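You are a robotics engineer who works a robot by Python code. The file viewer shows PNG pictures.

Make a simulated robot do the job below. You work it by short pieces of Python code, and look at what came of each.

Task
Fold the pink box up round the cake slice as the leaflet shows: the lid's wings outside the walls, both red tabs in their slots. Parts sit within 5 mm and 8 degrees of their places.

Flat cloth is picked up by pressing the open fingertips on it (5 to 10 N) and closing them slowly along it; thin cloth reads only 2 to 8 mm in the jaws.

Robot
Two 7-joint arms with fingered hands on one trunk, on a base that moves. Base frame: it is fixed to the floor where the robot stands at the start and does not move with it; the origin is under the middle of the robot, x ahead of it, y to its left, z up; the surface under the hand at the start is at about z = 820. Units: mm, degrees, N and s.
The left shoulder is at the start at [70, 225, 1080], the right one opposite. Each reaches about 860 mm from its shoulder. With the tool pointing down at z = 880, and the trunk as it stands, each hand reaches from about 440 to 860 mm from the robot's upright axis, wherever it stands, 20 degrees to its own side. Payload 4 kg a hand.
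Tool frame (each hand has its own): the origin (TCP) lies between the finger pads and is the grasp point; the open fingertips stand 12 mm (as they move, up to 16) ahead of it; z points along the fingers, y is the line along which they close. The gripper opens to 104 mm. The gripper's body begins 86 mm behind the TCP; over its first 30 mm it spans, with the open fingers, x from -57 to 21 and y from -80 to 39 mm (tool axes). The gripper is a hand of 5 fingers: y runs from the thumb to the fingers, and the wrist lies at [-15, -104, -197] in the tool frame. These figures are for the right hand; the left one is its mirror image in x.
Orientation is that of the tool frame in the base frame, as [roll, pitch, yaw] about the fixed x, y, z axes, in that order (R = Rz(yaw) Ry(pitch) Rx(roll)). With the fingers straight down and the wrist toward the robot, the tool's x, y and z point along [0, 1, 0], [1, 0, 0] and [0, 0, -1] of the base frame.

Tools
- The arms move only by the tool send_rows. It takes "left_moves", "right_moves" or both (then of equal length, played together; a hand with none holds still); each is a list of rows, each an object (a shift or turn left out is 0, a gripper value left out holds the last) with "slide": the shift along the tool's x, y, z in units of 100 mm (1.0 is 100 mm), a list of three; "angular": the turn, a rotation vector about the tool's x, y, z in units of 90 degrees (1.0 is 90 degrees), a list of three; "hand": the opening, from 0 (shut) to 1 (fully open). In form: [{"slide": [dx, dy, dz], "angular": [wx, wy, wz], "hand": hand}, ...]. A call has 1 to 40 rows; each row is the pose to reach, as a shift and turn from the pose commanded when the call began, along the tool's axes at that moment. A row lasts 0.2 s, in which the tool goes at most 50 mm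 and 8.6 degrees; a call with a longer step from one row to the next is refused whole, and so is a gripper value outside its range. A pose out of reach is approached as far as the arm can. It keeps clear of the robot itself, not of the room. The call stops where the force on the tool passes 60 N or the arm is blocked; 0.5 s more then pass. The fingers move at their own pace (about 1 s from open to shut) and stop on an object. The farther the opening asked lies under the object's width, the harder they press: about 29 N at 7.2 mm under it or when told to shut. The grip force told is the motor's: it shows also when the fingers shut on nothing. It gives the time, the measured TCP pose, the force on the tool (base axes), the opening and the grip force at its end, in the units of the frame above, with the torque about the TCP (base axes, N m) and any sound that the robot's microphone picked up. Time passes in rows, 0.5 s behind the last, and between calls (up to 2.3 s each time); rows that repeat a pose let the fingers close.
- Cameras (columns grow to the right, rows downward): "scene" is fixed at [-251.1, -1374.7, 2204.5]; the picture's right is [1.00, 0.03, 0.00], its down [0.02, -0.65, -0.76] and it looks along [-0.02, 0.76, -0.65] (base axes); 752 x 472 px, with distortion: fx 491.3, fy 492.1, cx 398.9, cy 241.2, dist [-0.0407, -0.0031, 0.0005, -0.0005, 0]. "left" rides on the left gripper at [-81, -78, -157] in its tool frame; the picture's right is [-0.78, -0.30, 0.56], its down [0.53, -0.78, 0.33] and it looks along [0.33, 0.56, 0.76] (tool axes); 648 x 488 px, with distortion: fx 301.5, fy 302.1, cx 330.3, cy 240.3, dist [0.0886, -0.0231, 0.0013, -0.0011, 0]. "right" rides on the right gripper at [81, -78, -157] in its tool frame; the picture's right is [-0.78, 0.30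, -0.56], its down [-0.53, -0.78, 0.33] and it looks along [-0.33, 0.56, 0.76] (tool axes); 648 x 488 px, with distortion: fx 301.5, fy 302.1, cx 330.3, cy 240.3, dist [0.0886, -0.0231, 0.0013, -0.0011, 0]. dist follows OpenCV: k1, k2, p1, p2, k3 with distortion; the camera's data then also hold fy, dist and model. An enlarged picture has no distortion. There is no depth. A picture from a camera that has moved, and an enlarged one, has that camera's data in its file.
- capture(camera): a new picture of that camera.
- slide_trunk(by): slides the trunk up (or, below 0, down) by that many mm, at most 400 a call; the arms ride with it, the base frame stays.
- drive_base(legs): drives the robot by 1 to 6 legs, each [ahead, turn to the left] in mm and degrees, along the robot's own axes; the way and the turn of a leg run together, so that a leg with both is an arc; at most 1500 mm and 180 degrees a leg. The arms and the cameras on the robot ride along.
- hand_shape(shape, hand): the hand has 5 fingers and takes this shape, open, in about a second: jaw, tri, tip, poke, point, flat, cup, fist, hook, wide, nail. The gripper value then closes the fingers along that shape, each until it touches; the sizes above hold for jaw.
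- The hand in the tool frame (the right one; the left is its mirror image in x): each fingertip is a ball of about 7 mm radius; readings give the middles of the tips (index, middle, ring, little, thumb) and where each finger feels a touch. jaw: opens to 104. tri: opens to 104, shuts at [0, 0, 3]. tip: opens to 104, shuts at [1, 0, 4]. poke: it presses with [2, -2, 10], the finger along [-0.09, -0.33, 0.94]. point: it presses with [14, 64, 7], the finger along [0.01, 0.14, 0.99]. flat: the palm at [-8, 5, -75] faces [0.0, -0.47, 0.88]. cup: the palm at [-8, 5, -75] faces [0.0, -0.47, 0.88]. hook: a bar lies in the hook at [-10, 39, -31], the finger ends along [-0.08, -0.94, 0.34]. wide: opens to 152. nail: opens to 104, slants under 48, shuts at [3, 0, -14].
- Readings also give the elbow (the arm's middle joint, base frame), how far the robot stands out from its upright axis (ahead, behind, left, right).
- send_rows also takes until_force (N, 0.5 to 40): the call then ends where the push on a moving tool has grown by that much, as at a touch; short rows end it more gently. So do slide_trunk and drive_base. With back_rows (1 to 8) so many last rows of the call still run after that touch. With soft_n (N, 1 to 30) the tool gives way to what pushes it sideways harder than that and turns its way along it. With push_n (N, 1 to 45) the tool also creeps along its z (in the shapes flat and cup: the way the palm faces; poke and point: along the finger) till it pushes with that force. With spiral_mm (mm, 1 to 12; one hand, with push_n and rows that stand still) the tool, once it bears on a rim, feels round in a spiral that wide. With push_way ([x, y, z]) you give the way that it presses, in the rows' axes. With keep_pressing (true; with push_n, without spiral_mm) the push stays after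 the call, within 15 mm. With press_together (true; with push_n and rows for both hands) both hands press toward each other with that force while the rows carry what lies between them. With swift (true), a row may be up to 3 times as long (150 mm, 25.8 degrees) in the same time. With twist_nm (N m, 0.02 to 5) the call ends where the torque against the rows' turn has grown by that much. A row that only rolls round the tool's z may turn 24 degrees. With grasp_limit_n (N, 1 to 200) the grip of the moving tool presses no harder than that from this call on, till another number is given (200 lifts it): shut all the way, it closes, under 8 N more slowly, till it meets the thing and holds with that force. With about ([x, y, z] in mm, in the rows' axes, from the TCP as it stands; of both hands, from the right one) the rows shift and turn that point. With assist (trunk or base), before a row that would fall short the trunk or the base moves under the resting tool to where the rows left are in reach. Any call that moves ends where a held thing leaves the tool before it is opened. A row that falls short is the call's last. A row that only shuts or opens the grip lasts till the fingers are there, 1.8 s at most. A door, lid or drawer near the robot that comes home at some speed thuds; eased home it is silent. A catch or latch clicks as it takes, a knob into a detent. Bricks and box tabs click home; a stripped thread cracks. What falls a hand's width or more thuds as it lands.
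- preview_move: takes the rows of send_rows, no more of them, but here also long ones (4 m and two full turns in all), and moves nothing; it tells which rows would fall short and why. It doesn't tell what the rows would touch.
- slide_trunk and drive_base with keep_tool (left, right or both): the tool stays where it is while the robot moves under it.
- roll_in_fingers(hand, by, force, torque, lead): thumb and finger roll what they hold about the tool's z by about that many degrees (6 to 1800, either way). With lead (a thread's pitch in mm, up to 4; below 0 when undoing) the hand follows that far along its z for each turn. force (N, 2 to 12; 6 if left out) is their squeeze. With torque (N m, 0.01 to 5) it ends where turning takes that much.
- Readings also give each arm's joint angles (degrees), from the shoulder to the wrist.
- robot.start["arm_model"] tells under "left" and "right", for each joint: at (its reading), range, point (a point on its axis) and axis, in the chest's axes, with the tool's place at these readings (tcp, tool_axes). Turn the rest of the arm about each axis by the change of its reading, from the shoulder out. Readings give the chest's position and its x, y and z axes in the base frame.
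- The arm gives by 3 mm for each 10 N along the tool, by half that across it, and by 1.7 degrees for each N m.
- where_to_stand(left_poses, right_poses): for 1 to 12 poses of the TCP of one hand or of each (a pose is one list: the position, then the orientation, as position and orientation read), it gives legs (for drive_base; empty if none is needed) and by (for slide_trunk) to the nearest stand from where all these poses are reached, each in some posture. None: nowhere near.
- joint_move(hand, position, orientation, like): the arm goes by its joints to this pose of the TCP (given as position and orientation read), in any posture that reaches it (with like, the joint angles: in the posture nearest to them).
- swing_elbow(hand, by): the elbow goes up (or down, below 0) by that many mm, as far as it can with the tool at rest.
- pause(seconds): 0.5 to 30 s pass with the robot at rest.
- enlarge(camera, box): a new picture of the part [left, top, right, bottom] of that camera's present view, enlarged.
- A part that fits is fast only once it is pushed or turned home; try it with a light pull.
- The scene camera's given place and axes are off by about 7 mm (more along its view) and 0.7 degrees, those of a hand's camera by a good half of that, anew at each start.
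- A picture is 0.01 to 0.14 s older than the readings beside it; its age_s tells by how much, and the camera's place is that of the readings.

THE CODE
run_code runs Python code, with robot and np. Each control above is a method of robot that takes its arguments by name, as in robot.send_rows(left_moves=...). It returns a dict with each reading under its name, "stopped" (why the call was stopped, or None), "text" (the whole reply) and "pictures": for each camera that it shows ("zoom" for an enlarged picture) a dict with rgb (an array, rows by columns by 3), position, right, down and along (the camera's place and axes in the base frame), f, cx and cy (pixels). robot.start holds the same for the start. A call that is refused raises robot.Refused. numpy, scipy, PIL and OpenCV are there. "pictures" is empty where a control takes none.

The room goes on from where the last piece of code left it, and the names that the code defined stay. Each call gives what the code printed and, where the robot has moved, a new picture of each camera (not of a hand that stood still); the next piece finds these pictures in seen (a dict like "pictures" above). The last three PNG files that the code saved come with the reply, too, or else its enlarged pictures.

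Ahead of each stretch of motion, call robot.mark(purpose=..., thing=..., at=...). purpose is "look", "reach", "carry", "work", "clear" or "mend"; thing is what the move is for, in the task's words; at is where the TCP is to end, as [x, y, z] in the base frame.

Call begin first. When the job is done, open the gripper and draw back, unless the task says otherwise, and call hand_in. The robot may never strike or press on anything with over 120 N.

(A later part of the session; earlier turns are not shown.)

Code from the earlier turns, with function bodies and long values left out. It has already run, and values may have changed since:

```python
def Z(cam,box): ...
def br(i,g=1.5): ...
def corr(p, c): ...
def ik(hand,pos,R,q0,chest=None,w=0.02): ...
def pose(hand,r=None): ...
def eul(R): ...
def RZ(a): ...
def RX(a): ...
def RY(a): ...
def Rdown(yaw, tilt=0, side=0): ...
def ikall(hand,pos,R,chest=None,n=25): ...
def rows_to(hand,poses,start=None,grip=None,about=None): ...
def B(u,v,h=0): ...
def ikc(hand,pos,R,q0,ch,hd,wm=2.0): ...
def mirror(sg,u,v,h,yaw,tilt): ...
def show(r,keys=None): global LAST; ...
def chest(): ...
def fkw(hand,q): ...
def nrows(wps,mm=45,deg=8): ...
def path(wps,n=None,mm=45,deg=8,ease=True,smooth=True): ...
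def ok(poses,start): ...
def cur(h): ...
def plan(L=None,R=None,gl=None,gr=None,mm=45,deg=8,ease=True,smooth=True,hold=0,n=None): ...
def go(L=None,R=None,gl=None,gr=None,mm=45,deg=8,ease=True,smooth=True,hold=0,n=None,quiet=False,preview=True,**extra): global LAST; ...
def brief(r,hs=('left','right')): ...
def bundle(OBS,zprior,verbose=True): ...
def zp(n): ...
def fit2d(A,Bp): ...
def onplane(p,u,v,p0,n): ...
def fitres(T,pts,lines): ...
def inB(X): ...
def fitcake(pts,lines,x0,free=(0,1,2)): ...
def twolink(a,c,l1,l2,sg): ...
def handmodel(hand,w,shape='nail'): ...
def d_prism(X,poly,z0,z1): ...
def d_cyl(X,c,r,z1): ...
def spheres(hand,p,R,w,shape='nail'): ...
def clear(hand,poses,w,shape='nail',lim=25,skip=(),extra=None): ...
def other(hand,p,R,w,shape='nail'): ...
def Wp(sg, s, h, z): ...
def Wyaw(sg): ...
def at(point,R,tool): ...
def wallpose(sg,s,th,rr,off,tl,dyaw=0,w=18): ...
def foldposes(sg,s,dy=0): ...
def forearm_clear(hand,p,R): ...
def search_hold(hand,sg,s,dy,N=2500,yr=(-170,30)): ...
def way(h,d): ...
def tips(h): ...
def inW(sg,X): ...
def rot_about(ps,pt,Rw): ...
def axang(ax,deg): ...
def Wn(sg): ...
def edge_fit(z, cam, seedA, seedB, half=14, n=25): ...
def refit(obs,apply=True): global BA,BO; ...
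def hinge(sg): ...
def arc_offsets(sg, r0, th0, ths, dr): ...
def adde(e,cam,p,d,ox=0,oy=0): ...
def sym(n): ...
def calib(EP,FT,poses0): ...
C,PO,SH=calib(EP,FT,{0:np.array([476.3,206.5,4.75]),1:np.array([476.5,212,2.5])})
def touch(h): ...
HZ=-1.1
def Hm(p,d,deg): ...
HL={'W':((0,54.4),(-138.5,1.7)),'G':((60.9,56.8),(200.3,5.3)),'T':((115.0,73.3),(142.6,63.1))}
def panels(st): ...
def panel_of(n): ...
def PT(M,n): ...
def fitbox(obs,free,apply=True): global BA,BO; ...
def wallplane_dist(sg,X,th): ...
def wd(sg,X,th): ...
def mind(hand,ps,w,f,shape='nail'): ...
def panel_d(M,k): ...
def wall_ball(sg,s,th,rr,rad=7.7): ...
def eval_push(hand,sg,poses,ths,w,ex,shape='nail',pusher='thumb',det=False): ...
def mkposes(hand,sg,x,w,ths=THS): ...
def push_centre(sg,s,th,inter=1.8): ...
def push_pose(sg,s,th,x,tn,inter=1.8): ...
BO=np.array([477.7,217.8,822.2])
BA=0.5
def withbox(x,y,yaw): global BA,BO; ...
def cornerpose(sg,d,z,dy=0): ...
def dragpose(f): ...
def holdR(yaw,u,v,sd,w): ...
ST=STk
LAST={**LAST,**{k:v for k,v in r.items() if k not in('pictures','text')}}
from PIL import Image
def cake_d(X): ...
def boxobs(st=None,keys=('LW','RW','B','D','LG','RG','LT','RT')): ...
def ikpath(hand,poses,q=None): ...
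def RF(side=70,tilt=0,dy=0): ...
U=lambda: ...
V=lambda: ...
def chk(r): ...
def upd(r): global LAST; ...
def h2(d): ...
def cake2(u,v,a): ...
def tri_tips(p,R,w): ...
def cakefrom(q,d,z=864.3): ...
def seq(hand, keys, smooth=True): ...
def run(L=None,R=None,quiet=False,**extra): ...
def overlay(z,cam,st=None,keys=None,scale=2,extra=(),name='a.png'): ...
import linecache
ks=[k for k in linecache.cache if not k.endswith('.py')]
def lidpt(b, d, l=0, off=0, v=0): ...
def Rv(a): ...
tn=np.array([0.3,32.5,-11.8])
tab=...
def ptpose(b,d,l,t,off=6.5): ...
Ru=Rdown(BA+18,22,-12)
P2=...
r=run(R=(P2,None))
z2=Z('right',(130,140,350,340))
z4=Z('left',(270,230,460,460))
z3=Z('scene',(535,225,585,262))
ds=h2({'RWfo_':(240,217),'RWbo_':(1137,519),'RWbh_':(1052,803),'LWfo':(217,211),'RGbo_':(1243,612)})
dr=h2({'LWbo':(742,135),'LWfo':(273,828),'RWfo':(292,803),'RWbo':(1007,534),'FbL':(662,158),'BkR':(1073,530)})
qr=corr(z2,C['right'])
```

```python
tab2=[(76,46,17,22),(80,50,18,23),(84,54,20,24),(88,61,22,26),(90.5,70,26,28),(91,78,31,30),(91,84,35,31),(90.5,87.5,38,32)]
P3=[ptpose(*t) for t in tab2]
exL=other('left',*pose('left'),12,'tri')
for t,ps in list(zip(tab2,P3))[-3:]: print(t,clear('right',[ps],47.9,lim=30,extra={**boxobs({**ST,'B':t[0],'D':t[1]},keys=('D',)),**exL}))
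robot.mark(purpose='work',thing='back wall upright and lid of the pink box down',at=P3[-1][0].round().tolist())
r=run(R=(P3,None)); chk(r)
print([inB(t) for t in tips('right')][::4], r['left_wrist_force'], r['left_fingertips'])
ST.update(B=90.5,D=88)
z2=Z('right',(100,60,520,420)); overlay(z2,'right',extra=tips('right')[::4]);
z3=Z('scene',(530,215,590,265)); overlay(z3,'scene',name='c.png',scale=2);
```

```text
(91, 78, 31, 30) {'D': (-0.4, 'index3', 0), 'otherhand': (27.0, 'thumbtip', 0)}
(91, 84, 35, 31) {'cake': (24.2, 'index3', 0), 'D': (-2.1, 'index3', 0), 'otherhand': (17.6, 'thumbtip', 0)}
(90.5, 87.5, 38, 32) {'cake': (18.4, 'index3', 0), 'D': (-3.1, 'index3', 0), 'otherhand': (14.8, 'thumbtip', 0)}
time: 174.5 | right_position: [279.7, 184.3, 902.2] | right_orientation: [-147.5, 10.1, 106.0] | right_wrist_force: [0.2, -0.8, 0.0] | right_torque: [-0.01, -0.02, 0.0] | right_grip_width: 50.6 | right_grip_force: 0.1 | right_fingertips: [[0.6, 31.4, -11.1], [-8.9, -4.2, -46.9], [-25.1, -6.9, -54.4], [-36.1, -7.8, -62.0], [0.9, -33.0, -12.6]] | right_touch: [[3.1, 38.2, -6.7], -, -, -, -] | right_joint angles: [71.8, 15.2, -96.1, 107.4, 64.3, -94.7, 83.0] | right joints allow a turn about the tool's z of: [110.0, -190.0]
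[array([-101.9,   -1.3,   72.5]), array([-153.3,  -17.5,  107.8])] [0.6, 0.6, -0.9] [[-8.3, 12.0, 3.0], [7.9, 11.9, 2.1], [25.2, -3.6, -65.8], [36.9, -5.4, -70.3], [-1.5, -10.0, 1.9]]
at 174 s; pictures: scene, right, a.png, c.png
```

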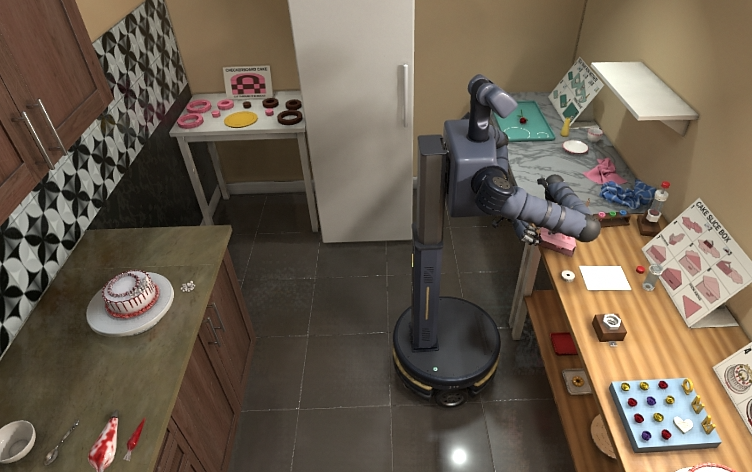

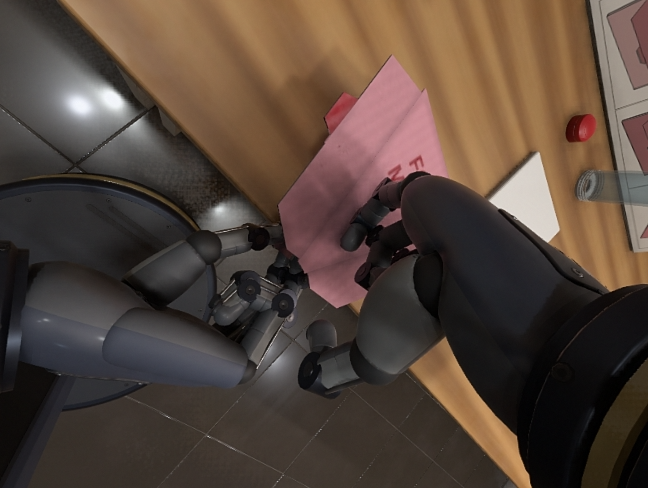

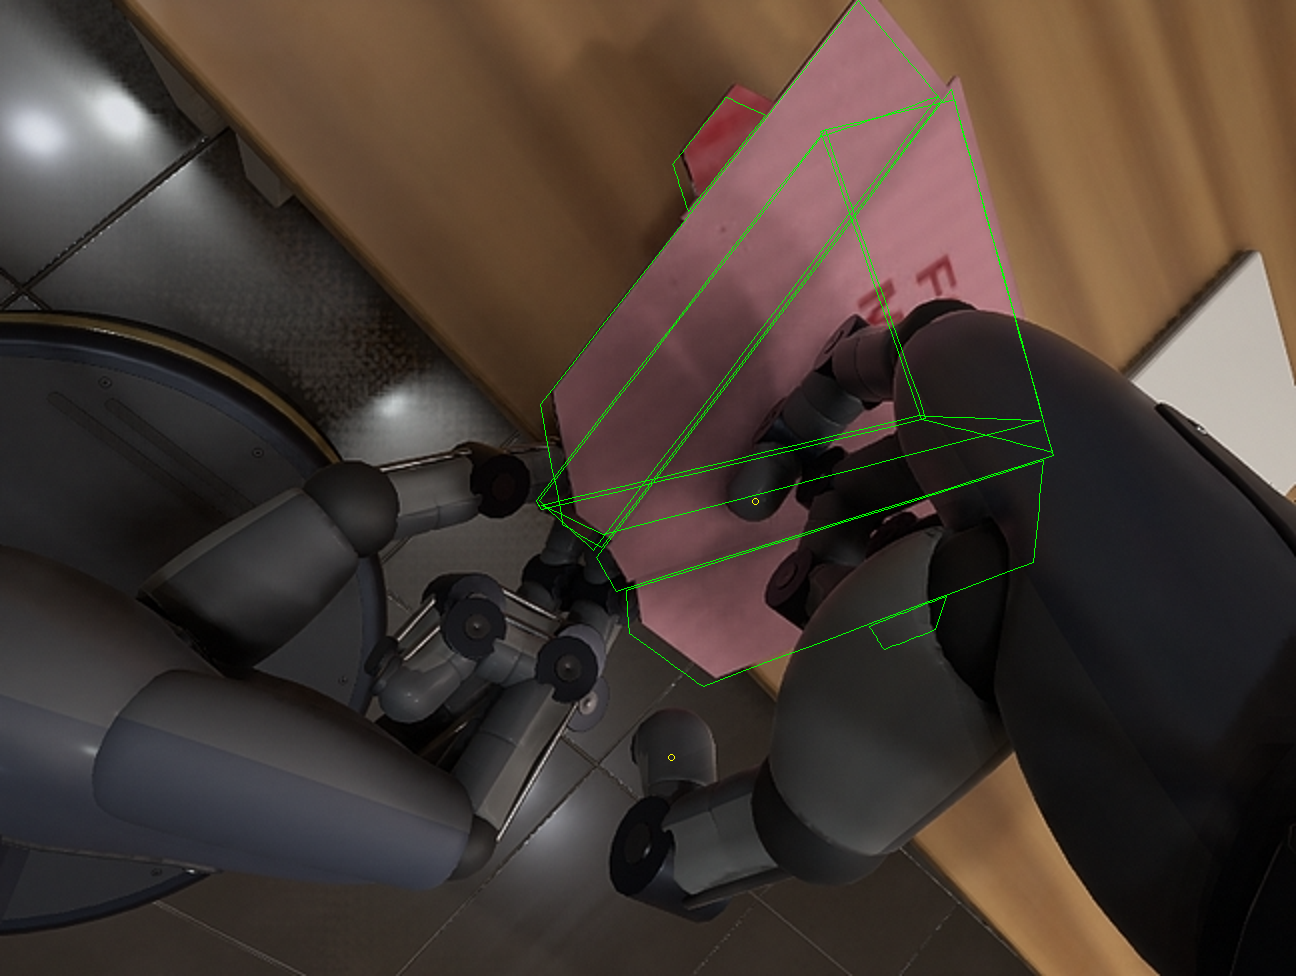

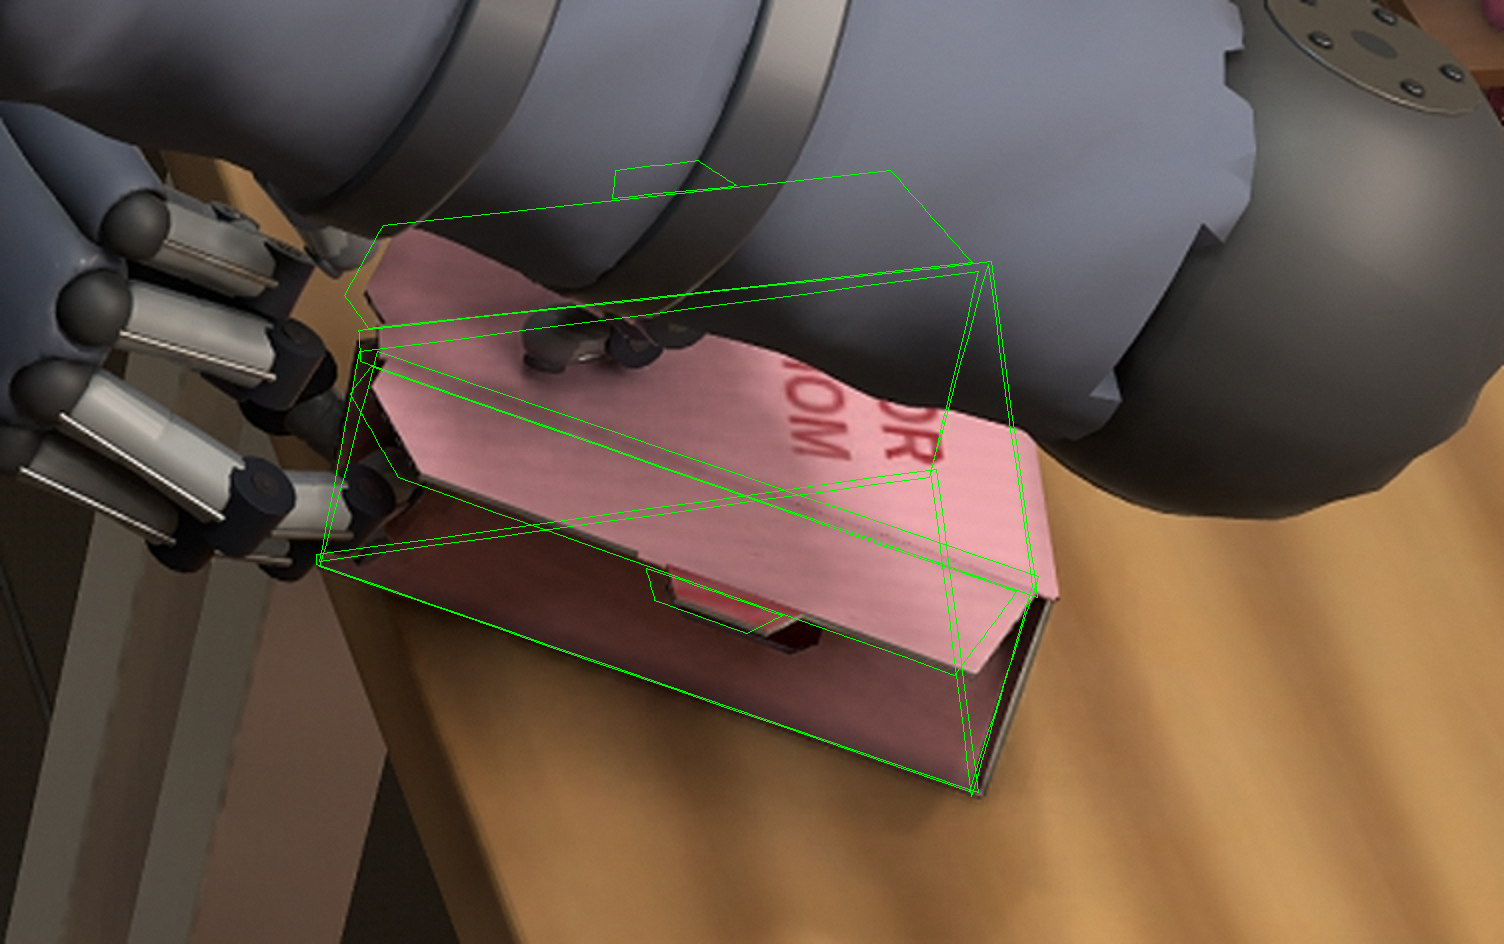

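```python
tab3=[(88,86,35,31),(86,80,31,30),(80,73,27,28),(72,66,22,25),(63,58,17,23),(54,51,13,22),(47,46,8,22)]
P4=[ptpose(*t) for t in tab3]
Ru=P4[-1][1]
P4+=[(P4[-1][0]+U()*10+[0,0,18],Ru),(P4[-1][0]+U()*12+[0,0,42],Ru)]
print([inB(p[0]+p[1]@tn) for p in P4]); print(clear('right',P4,47.9,lim=60))
robot.mark(purpose='clear',thing='lid of the pink box: let it rise to its rest',at=P4[-1][0].round().tolist())
r=run(R=(P4,None)); chk(r)
ST.update(B=49,D=48)
z2=Z('right',(60,100,460,420)); overlay(z2,'right',extra=tips('right')[::4]);
z3=Z('scene',(530,195,610,265)); overlay(z3,'scene',name='c.png',scale=2);
```

```text
[array([-101. ,    1. ,   78.1]), array([-99.2,   1. ,  93.2]), array([-86.2,   1. , 116.6]), array([-63.5,   1. , 141. ]), array([-29.,   1., 162.]), array([ 10.3,   1. , 172.2]), array([ 42.1,   1. , 175.1]), array([ 52.1,   1. , 193.1]), array([ 54.1,   1. , 217.1])]
{'cake': (26.0, 'index3', 0)}
time: 176.7 | right_position: [431.7, 160.7, 1039.6] | right_orientation: [-157.2, 11.3, 104.3] | right_wrist_force: [-1.3, 0.0, -0.1] | right_torque: [0.02, -0.01, 0.05] | right_grip_width: 50.6 | right_grip_force: 0.0 | right_fingertips: [[-0.1, 33.5, -12.1], [-8.9, -4.2, -46.9], [-25.1, -6.9, -54.4], [-36.1, -7.8, -62.0], [0.9, -33.0, -12.6]] | right_joint angles: [87.5, 19.8, -86.4, 94.9, 70.2, -97.0, 63.3] | right joints allow a turn about the tool's z of: [100.0, -130.0]
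at 177 s; pictures: scene, right, a.png, c.png
```

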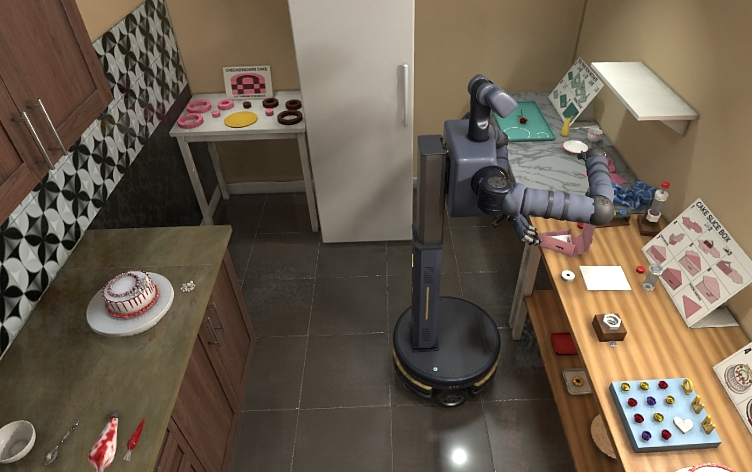

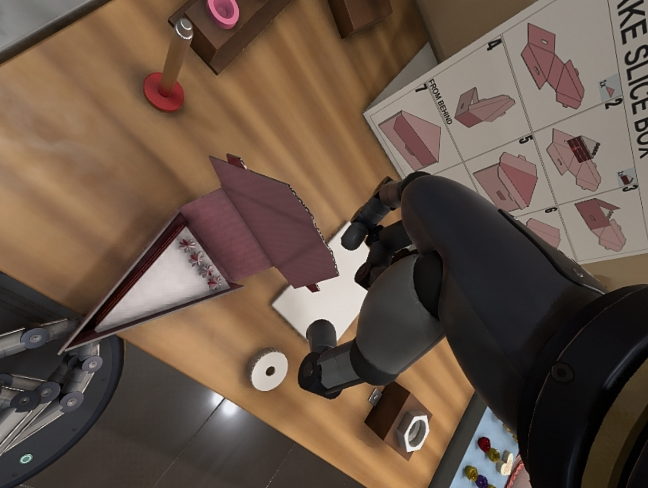

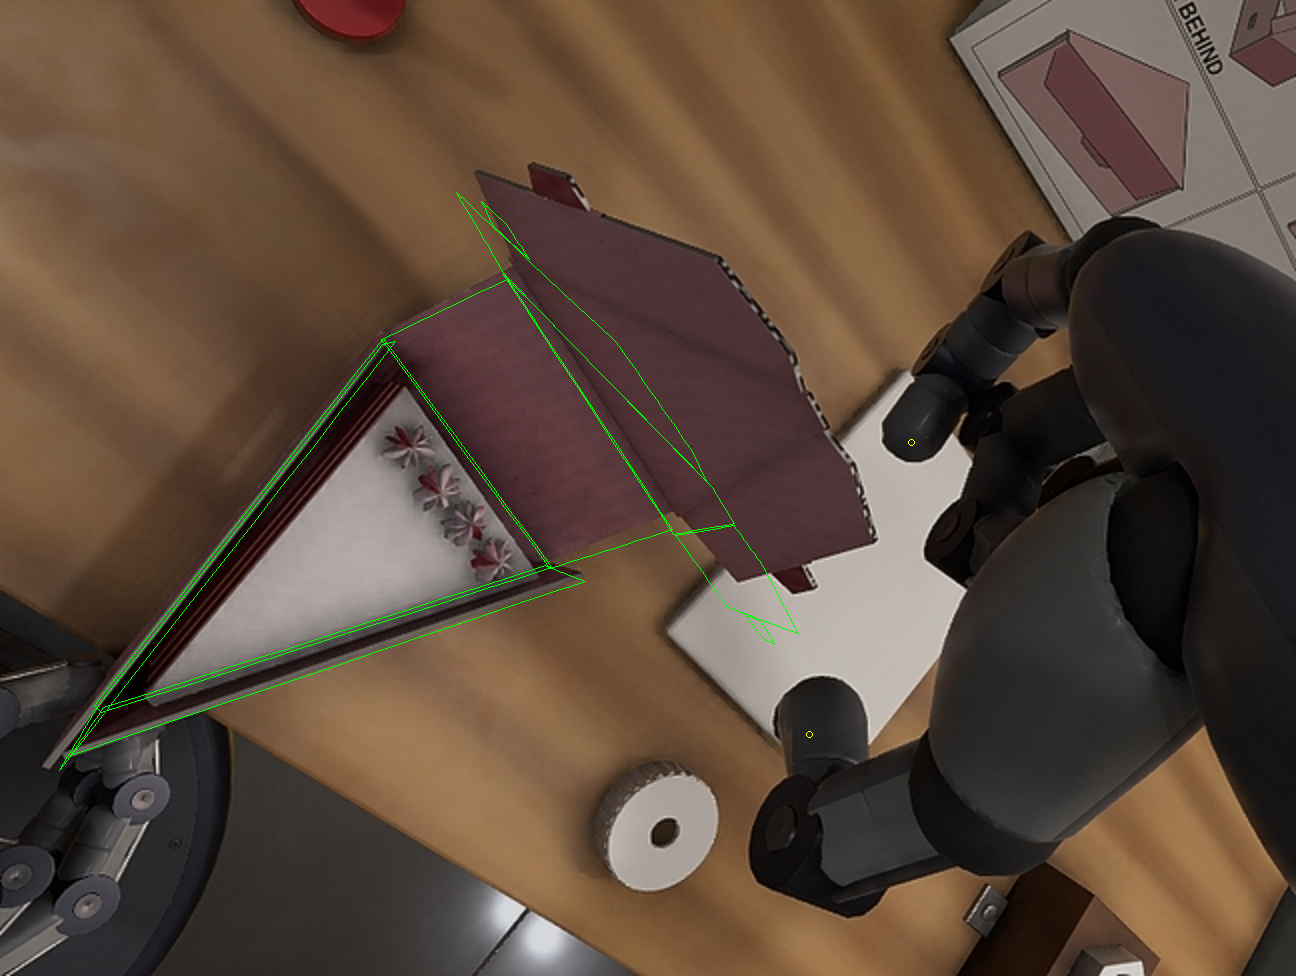

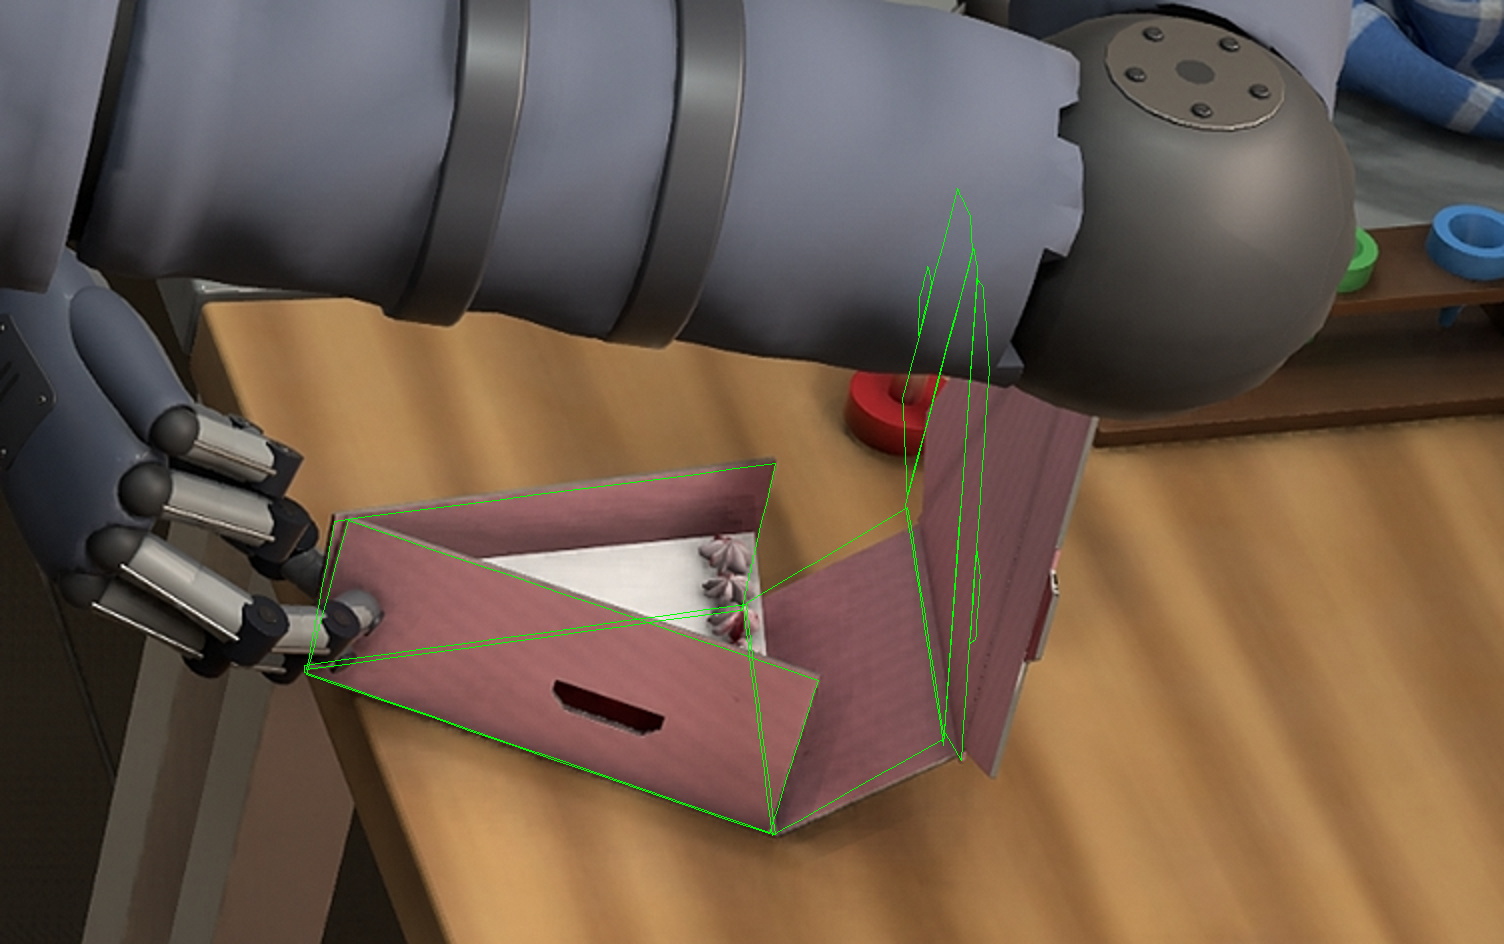

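```python
ds=h2({'RWfo_':(349,521),'RWbo_':(818,681),'FbR_':(775,834),'LWbo':(775,464),'RGbo_':(995,777),'LidR_':(964,756)})
dr=h2({'LGbo':(476,174),'LGfo':(716,262),'RGfo':(871,543),'RGbo':(738,582),'LT2':(529,166),'LT3':(567,179),'RT2':(794,593),'RT3':(812,589),'RWbo':(581,573),'LWfo':(50,768),'LidR':(678,514),'RGch':(848,470),'LGch':(790,360)})
ST.update(B=45,D=36)
fitbox([(z3,'scene',ds,0,0),(z2,'right',dr,0,0)],['x','y','yaw','B','D','LW','RW'])
```

```text
{'x': '412.3±0.2', 'y': '180.6±0.2', 'yaw': '-8.5±0.1', 'B': '40.7±0.5', 'D': '45.1±0.6', 'LW': '85.8±0.6', 'RW': '98.7±0.6'} res [-0.8, -0.8, -0.3, -1.0, -0.5, 0.5, -0.3, -1.7, 1.2, -0.6, 1.0, 0.9, 0.1, -0.0, -0.4, -0.1, 0.3, 0.3, 0.1, -0.0, -0.1, 0.0, -0.4, -0.0, -0.4, 0.5, 0.6, 0.3, 0.1, 0.4, 0.9, -0.7, -0.1, 1.2, 0.5, -0.1, -0.5, -0.9]
at 177 s; pictures: none, as the robot has not moved
```

```python
def wingframe(sg,st=None):
    M=panels(st or ST)['LG' if sg>0 else 'RG']; a,b=np.array(HL['T'][0])*[1,sg],np.array(HL['T'][1])*[1,sg]
    s=np.r_[b-a,0]; s/=np.linalg.norm(s); e=np.array([-s[1]*sg,s[0]*sg,0]); R=M[:3,:3]
    return (M@np.r_[(a+b)/2,HZ,1])[:3],R@e,R@s,R[:,2]
def inG(sg,X,st=None):
    o,e,s,n=wingframe(sg,st); d=np.array(X)-o; return np.array([d@e,d@s,d@n]).round(1)
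def frame(y,z): z=z/np.linalg.norm(z); y=y-z*(y@z); y/=np.linalg.norm(y); return np.stack([np.cross(y,z),y,z],1)
def poseA(sg,st=None,ee=-22,ss=14,al=20.3,up=0,nn=0):
    o,e,s,n=wingframe(sg,st); a=np.radians(al); z=-(s*np.cos(a)+e*np.sin(a))
    return (o+ee*e+ss*s+nn*n-up*z,frame(-n,z))
def poseB(sg,ce,cn,st=None,beta=15,gam=0,ss=0,w=104):
    o,e,s,n=wingframe(sg,st); b=np.radians(beta); g=np.radians(gam)
    z=-((e*np.cos(g)+s*np.sin(g))*np.cos(b)+n*np.sin(b)); R=frame(-n,z)
    return at(o+ce*e+cn*n+ss*s,R,(2.5*sg,w/2+7.3,3.5))
def cpath(phi,d=8.5,r=7.4):
    a=np.radians(phi); return d*np.cos(a)+r*np.sin(a), d*np.sin(a)-r*np.cos(a)
def moved(x,y,yaw): return {**ST,'x':x,'y':y,'yaw':yaw,'LW':57,'RW':57}
ch,hd=chest()
for st in (moved(441,178,10),moved(436,170,15),moved(436,180,3)):
    print('---',st['x'],st['y'],st['yaw'])
    for sg,hA,hB in((1,'right','left'),(-1,'left','right')):
        A=poseA(sg,st); qA,eA,elA=ikc(hA,*A,np.array(LAST[hA+'_joint angles']),ch,hd)
        print(' A',hA,A[0].round(),qA.round(),round(eA,1),clear(hA,[A],2,'jaw',lim=12,skip=('cake',),extra=boxobs(st,keys=('D','LG','RG'))))
        for beta in(0,15,30):
            Bs=[poseB(sg,*cpath(ph),st,beta) for ph in(0,45,90,120,150)]
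            qB,eB,elB=ikc(hB,*Bs[0],np.array(LAST[hB+'_joint angles']),ch,hd)
            print('   B',beta,qB.round(),round(eB,1),elB.round(),clear(hB,Bs,104,'jaw',lim=40,skip=('cake',),extra={**boxobs(st,keys=('LW','RW')),**other(hA,*A,2,'jaw')}))
```

```text
--- 441 178 10
 A right [484. 229. 934.] [ 72.  17. -88.  90.  42. -76.  74.] 0.0 {'D': (-7.1, 'curl', 0), 'LG': (0.4, 'indextip', 0), 'RG': (2.0, 'curl', 0)}
   B 0 [ 15.  38. -39. 105.  58. -22.  61.] 0.0 [  33.  592. 1004.] {'stick': (13.9, 'index2', 0), 'otherhand': (6.2, 'indextip', 4)}
   B 15 [  2.  23. -29. 110.  18. -26.  80.] 0.0 [-18. 512. 951.] {'stick': (24.6, 'index', 0), 'otherhand': (6.2, 'indextip', 4), 'LW': (38.4, 'curl', 4)}
   B 30 [ -5.  10. -28. 109. -24. -26. 103.] 0.0 [-48. 438. 931.] {'stick': (28.4, 'index3', 0), 'LW': (26.0, 'curl', 4), 'otherhand': (6.2, 'indextip', 4)}
 A left [499. 145. 934.] [ 75.   4. -91.  79.  43. -80.  84.] 0.0 {'D': (-7.1, 'curl', 0), 'LG': (2.0, 'curl', 0), 'RG': (0.4, 'indextip', 0)}
   B 0 [ 18.  43. -34.  95. 103. -33.  18.] 0.1 [ 123. -263. 1027.] {'otherhand': (6.2, 'indextip', 4)}
   B 15 [ 13.  44. -39. 105.  58. -12.  60.] 0.0 [ 101. -269. 1023.] {'otherhand': (6.2, 'indextip', 4), 'RW': (38.4, 'curl', 4)}
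   B 30 [ -3.  23. -22. 109.  19. -18.  75.] 0.0 [  26. -179.  952.] {'RW': (26.0, 'curl', 4), 'otherhand': (6.2, 'indextip', 4)}
--- 436 170 15
 A right [475. 225. 934.] [ 71.  19. -87.  93.  41. -75.  70.] 0.0 {'D': (-7.1, 'curl', 0), 'LG': (0.4, 'indextip', 0), 'RG': (2.0, 'curl', 0)}
   B 0 [  7.  31. -32. 110.  41. -27.  69.] 0.0 [  2. 559. 975.] {'stick': (31.1, 'index2', 0), 'otherhand': (6.2, 'indextip', 4)}
   B 15 [ -2.  18. -28. 113.   3. -28.  89.] 0.0 [-39. 485. 941.] {'stick': (36.3, 'index3', 0), 'otherhand': (6.2, 'indextip', 4), 'LW': (38.4, 'curl', 4)}
   B 30 [ -7.   7. -31. 110. -39. -30. 114.] 0.0 [-59. 421. 930.] {'LW': (26.0, 'curl', 4), 'otherhand': (6.2, 'indextip', 4)}
 A left [497. 142. 934.] [ 76.   2. -93.  78.  44. -82.  90.] 0.0 {'D': (-7.1, 'curl', 0), 'LG': (2.0, 'curl', 0), 'RG': (0.4, 'indextip', 0)}
   B 0 [ 22.  43. -36.  91. 112. -38.   9.] 0.1 [ 137. -263. 1034.] {'otherhand': (6.2, 'indextip', 4)}
   B 15 [ 36.  55. -70. 101.  60.   3.  72.] 0.0 [ 159. -302. 1097.] {'otherhand': (6.2, 'indextip', 4), 'RW': (38.4, 'curl', 4)}
   B 30 [  0.  30. -25. 107.  34. -15.  66.] 0.0 [  45. -209.  968.] {'RW': (26.0, 'curl', 4), 'otherhand': (6.2, 'indextip', 4)}
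--- 436 180 3
 A right [485. 225. 934.] [ 74.  16. -91.  90.  42. -79.  82.] 0.0 {'D': (-7.1, 'curl', 0), 'LG': (0.4, 'thumbtip', 0), 'RG': (2.0, 'curl', 0)}
   B 0 [ 21.  40. -43. 100.  83. -24.  38.] 0.0 [  56.  603. 1020.] {'stick': (7.9, 'index2', 0), 'otherhand': (6.2, 'indextip', 4)}
   B 15 [  7.  29. -32. 107.  36. -22.  69.] 0.0 [  6. 546. 968.] {'stick': (17.6, 'index2', 0), 'otherhand': (6.2, 'indextip', 4), 'LW': (38.4, 'curl', 4)}
   B 30 [ -2.  15. -28. 108.  -5. -22.  90.] 0.0 [-34. 467. 936.] {'stick': (28.3, 'index', 0), 'LW': (26.0, 'curl', 4), 'otherhand': (6.2, 'indextip', 4)}
 A left [490. 140. 934.] [ 74.   6. -90.  82.  42. -78.  79.] 0.0 {'D': (-7.1, 'curl', 0), 'LG': (2.0, 'curl', 0), 'RG': (0.4, 'thumbtip', 0)}
   B 0 [ 47.  59. -83. 103.  56.   5.  85.] 0.0 [ 174. -313. 1132.] {'otherhand': (6.2, 'indextip', 4)}
   B 15 [  0.  33. -24. 111.  39. -21.  67.] 0.0 [  45. -227.  978.] {'otherhand': (6.2, 'indextip', 4), 'RW': (38.4, 'curl', 4)}
   B 30 [ -8.  17. -20. 112.  -1. -21.  87.] 0.0 [  -6. -147.  941.] {'RW': (26.0, 'curl', 4), 'otherhand': (6.2, 'indextip', 4)}
at 177 s; pictures: none, as the robot has not moved
```

```python
print(PO)
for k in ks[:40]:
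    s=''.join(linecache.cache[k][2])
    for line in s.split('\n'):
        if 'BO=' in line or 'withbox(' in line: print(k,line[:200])
```

```text
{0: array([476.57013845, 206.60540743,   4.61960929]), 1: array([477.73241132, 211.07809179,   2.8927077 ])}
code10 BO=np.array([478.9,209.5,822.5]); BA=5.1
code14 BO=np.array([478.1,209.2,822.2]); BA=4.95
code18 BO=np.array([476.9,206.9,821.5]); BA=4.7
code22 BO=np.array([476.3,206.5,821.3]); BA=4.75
at 177 s; pictures: none, as the robot has not moved
```

```python
pl,Rl=cur('left'); dyaw=13.5
st1={**ST,'x':445,'y':188,'yaw':ST['yaw']+dyaw}
rel=RZ(-BA)@(pl-BO); pl2=np.array([445,188,822.2])+RZ(st1['yaw'])@rel
Lw=[(pl2,RZ(dyaw)@Rl)]
A0=poseA(1,st1,up=97)
kw,Pp=plan(Lw,[A0],n=7)
print(pl.round(1),pl2.round(1),A0[0].round(1))
for i,ps in enumerate(Pp['right']):
    f=(i+1)/7; st={**ST,'x':ST['x']+(445-ST['x'])*f,'y':ST['y']+(188-ST['y'])*f,'yaw':ST['yaw']+dyaw*f}
    print(clear('right',[ps],47.9,lim=40,extra=boxobs(st,keys=('D','LG','RG'))),end=' ')
print(clear('left',Pp['left'],12,'tri',lim=30,skip=('cake',)))
robot.mark(purpose='mend',thing='pink box: slide it back fully onto the table',at=pl2.round().tolist())
r=upd(go(L=Lw,R=[A0],n=7)); chk(r)
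r=upd(robot.hand_shape(shape='jaw',hand='right')); chk(r); print(r['right_fingertips'])
ST.update(x=445,y=188,yaw=st1['yaw']); BO=np.array([445,188,822.2]); BA=st1['yaw']
z2=Z('right',(40,100,460,440)); overlay(z2,'right',extra=tips('right')[::4]);
z3=Z('scene',(535,195,615,265)); overlay(z3,'scene',name='c.png',scale=2);
```

```text
[278.  203.4 848.2] [309.1 178.8 848.2] [ 499.5  235.7 1030.8]
{'D': (34.8, 'indextip', 0), 'LG': (33.0, 'index3', 0), 'RG': (37.7, 'indextip', 0)} {'D': (35.7, 'indextip', 0), 'LG': (32.9, 'indextip', 0)} {'D': (38.6, 'indextip', 0), 'LG': (33.7, 'indextip', 0)} {'LG': (37.5, 'indextip', 0)} {} {} {} {'table': (12.7, 'indextip', 6)}
time: 178.6 | left_position: [309.7, 179.2, 847.4] | left_orientation: [179.5, -69.8, 2.0] | left_wrist_force: [-0.8, -1.1, 1.1] | left_torque: [-0.01, 0.03, 0.02] | left_grip_width: 9.5 | left_grip_force: 10.1 | left_fingertips: [[-8.7, 11.6, 3.5], [9.4, 12.3, 2.9], [25.2, -3.6, -65.8], [36.9, -5.4, -70.3], [-1.5, -10.0, 1.9]] | left_touch: [[-8.7, 6.7, 5.8], [7.7, 7.2, 6.7], -, -, [-0.3, -4.1, 4.3]] | left_joint angles: [42.7, 32.2, -111.4, 114.4, -51.7, -55.2, 23.2] | right_position: [498.3, 235.3, 1030.6] | right_orientation: [-175.8, 0.0, 95.6] | right_wrist_force: [-0.3, 0.3, 0.2] | right_torque: [0.01, 0.01, -0.03] | right_grip_width: 50.6 | right_grip_force: 0.0 | right_fingertips: [[-0.1, 33.5, -12.1], [-8.9, -4.2, -46.9], [-25.1, -6.9, -54.4], [-36.1, -7.8, -62.0], [0.9, -33.0, -12.6]] | right_joint angles: [85.1, 14.8, -87.4, 89.7, 53.4, -82.9, 76.4] | left joints allow a turn about the tool's z of: [140.0, -180.0] | right joints allow a turn about the tool's z of: [90.0, -130.0]
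[[5.3, 58.7, 1.8], [-10.9, 53.2, 4.9], [-27.6, 51.2, 1.9], [-42.9, 45.9, -13.7], [1.6, -57.8, 2.1]]
at 181 s; pictures: scene, right, left, a.png, c.png
```

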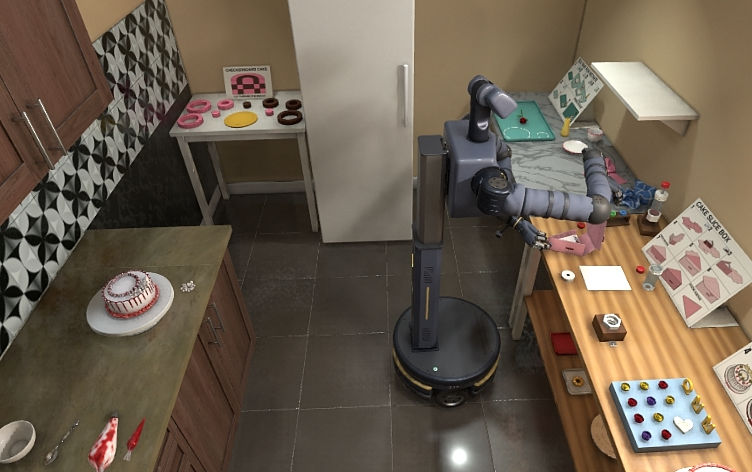

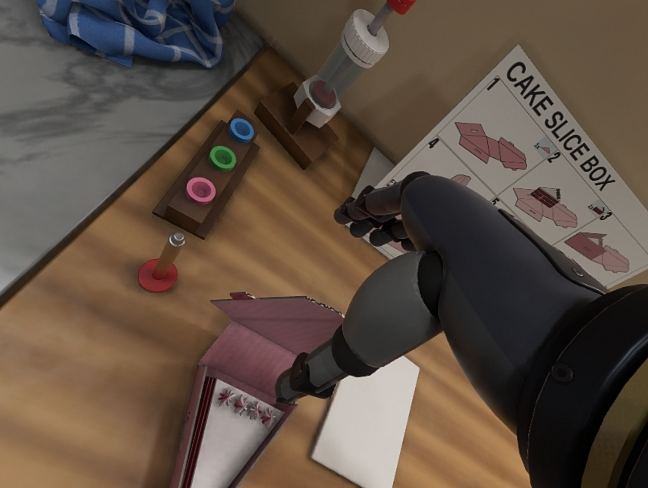

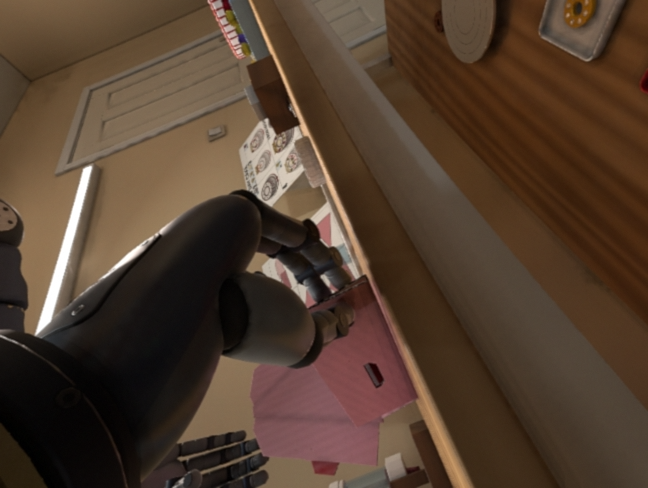

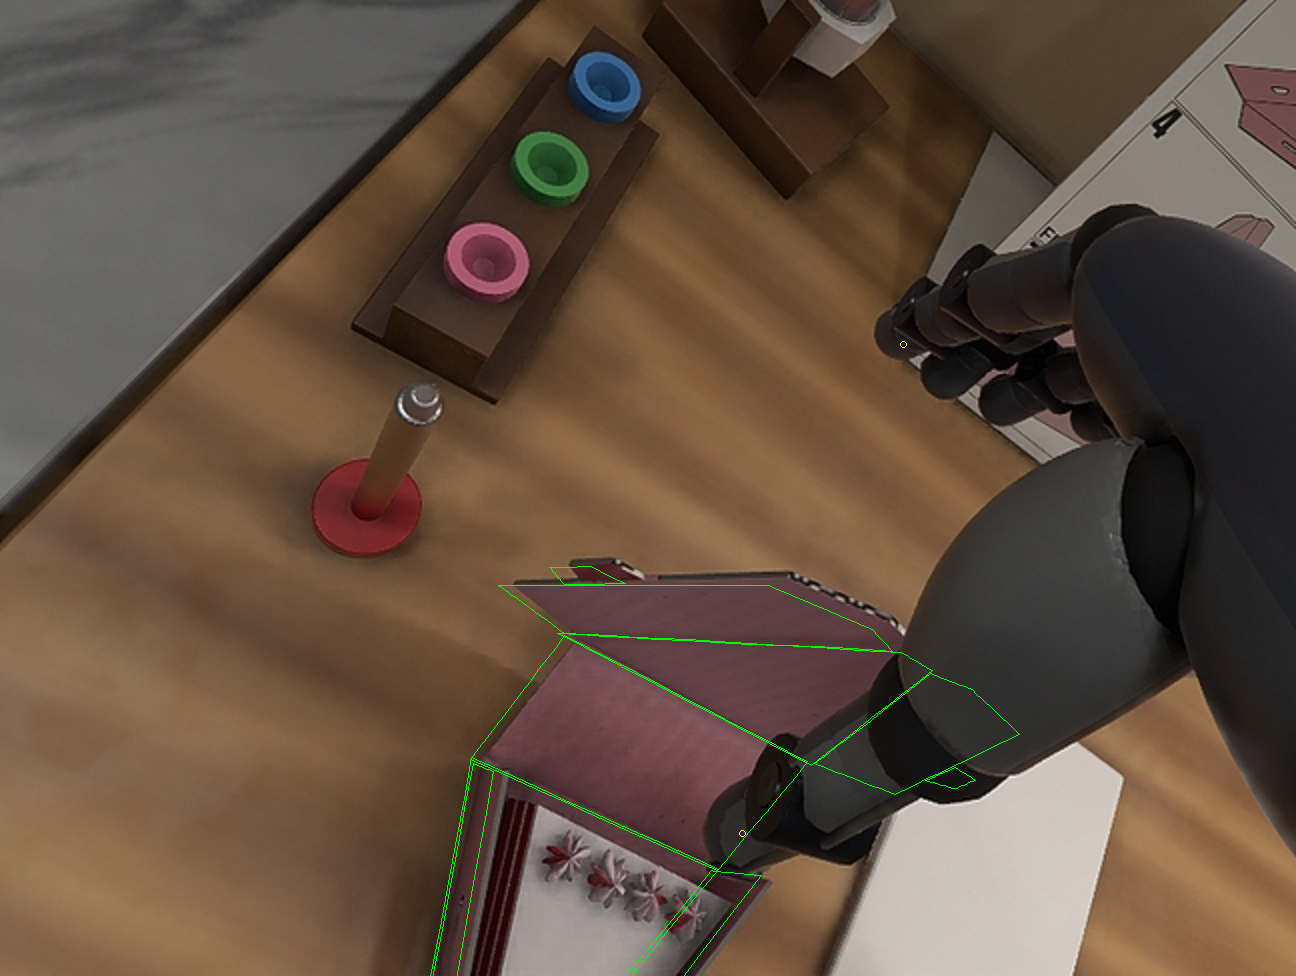

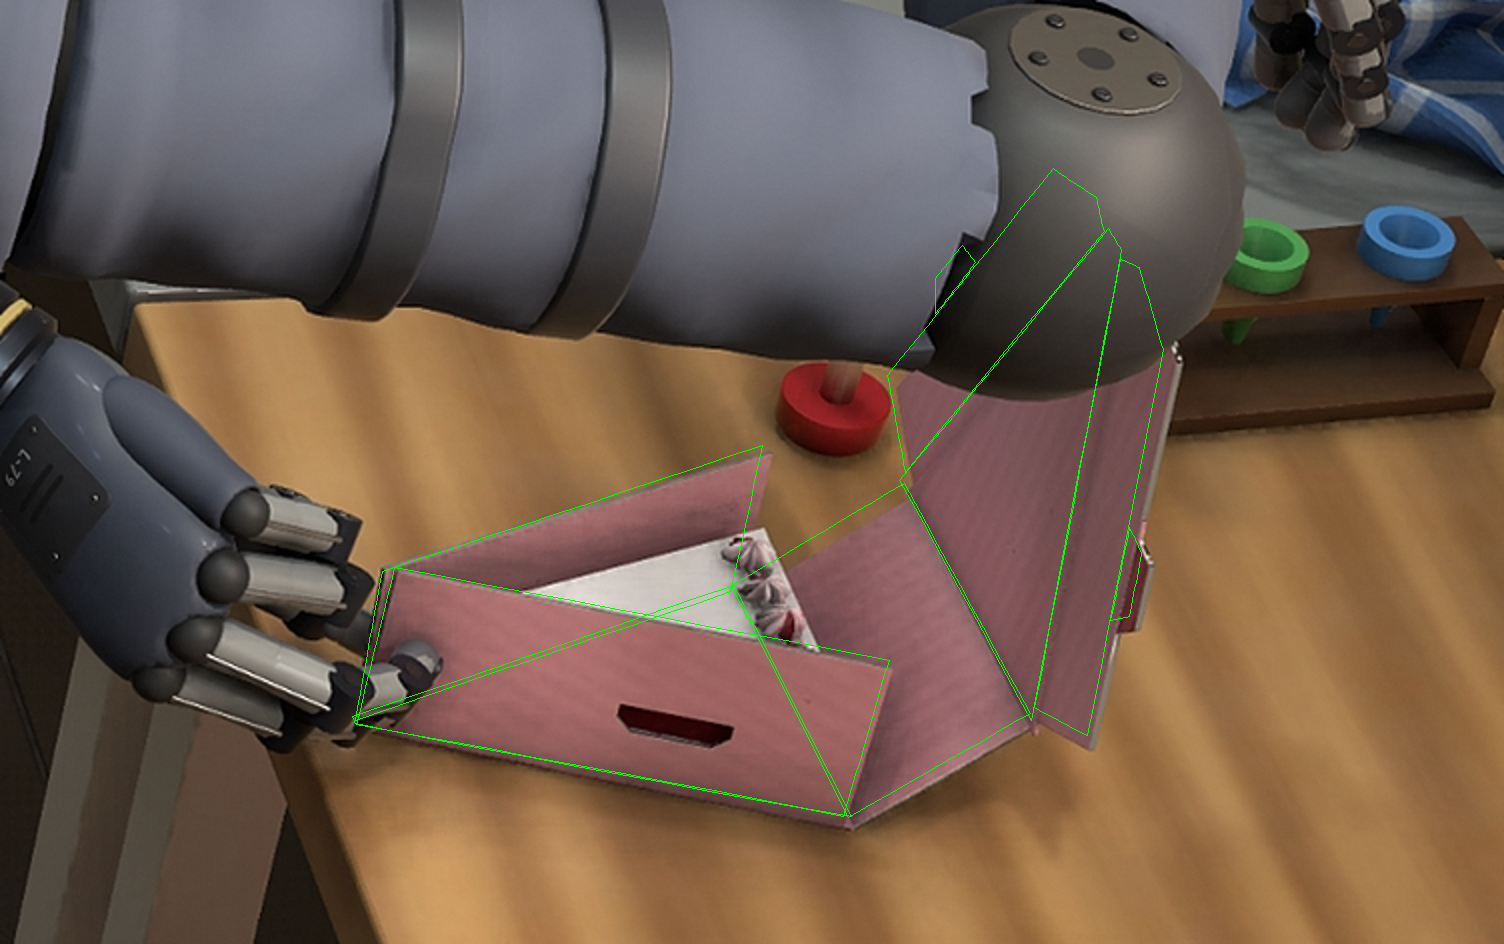

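```python
zl=Z('left',(235,340,435,488)); Image.fromarray(br(zl['rgb'],1.4)).resize((1296,976),Image.BICUBIC).save('a.png')
zr=Z('right',(180,270,360,440)); Image.fromarray(br(zr['rgb'],1.6)).resize((1296,976),Image.BICUBIC).save('b.png')
```

```text
at 184 s; pictures: a.png, b.png
```

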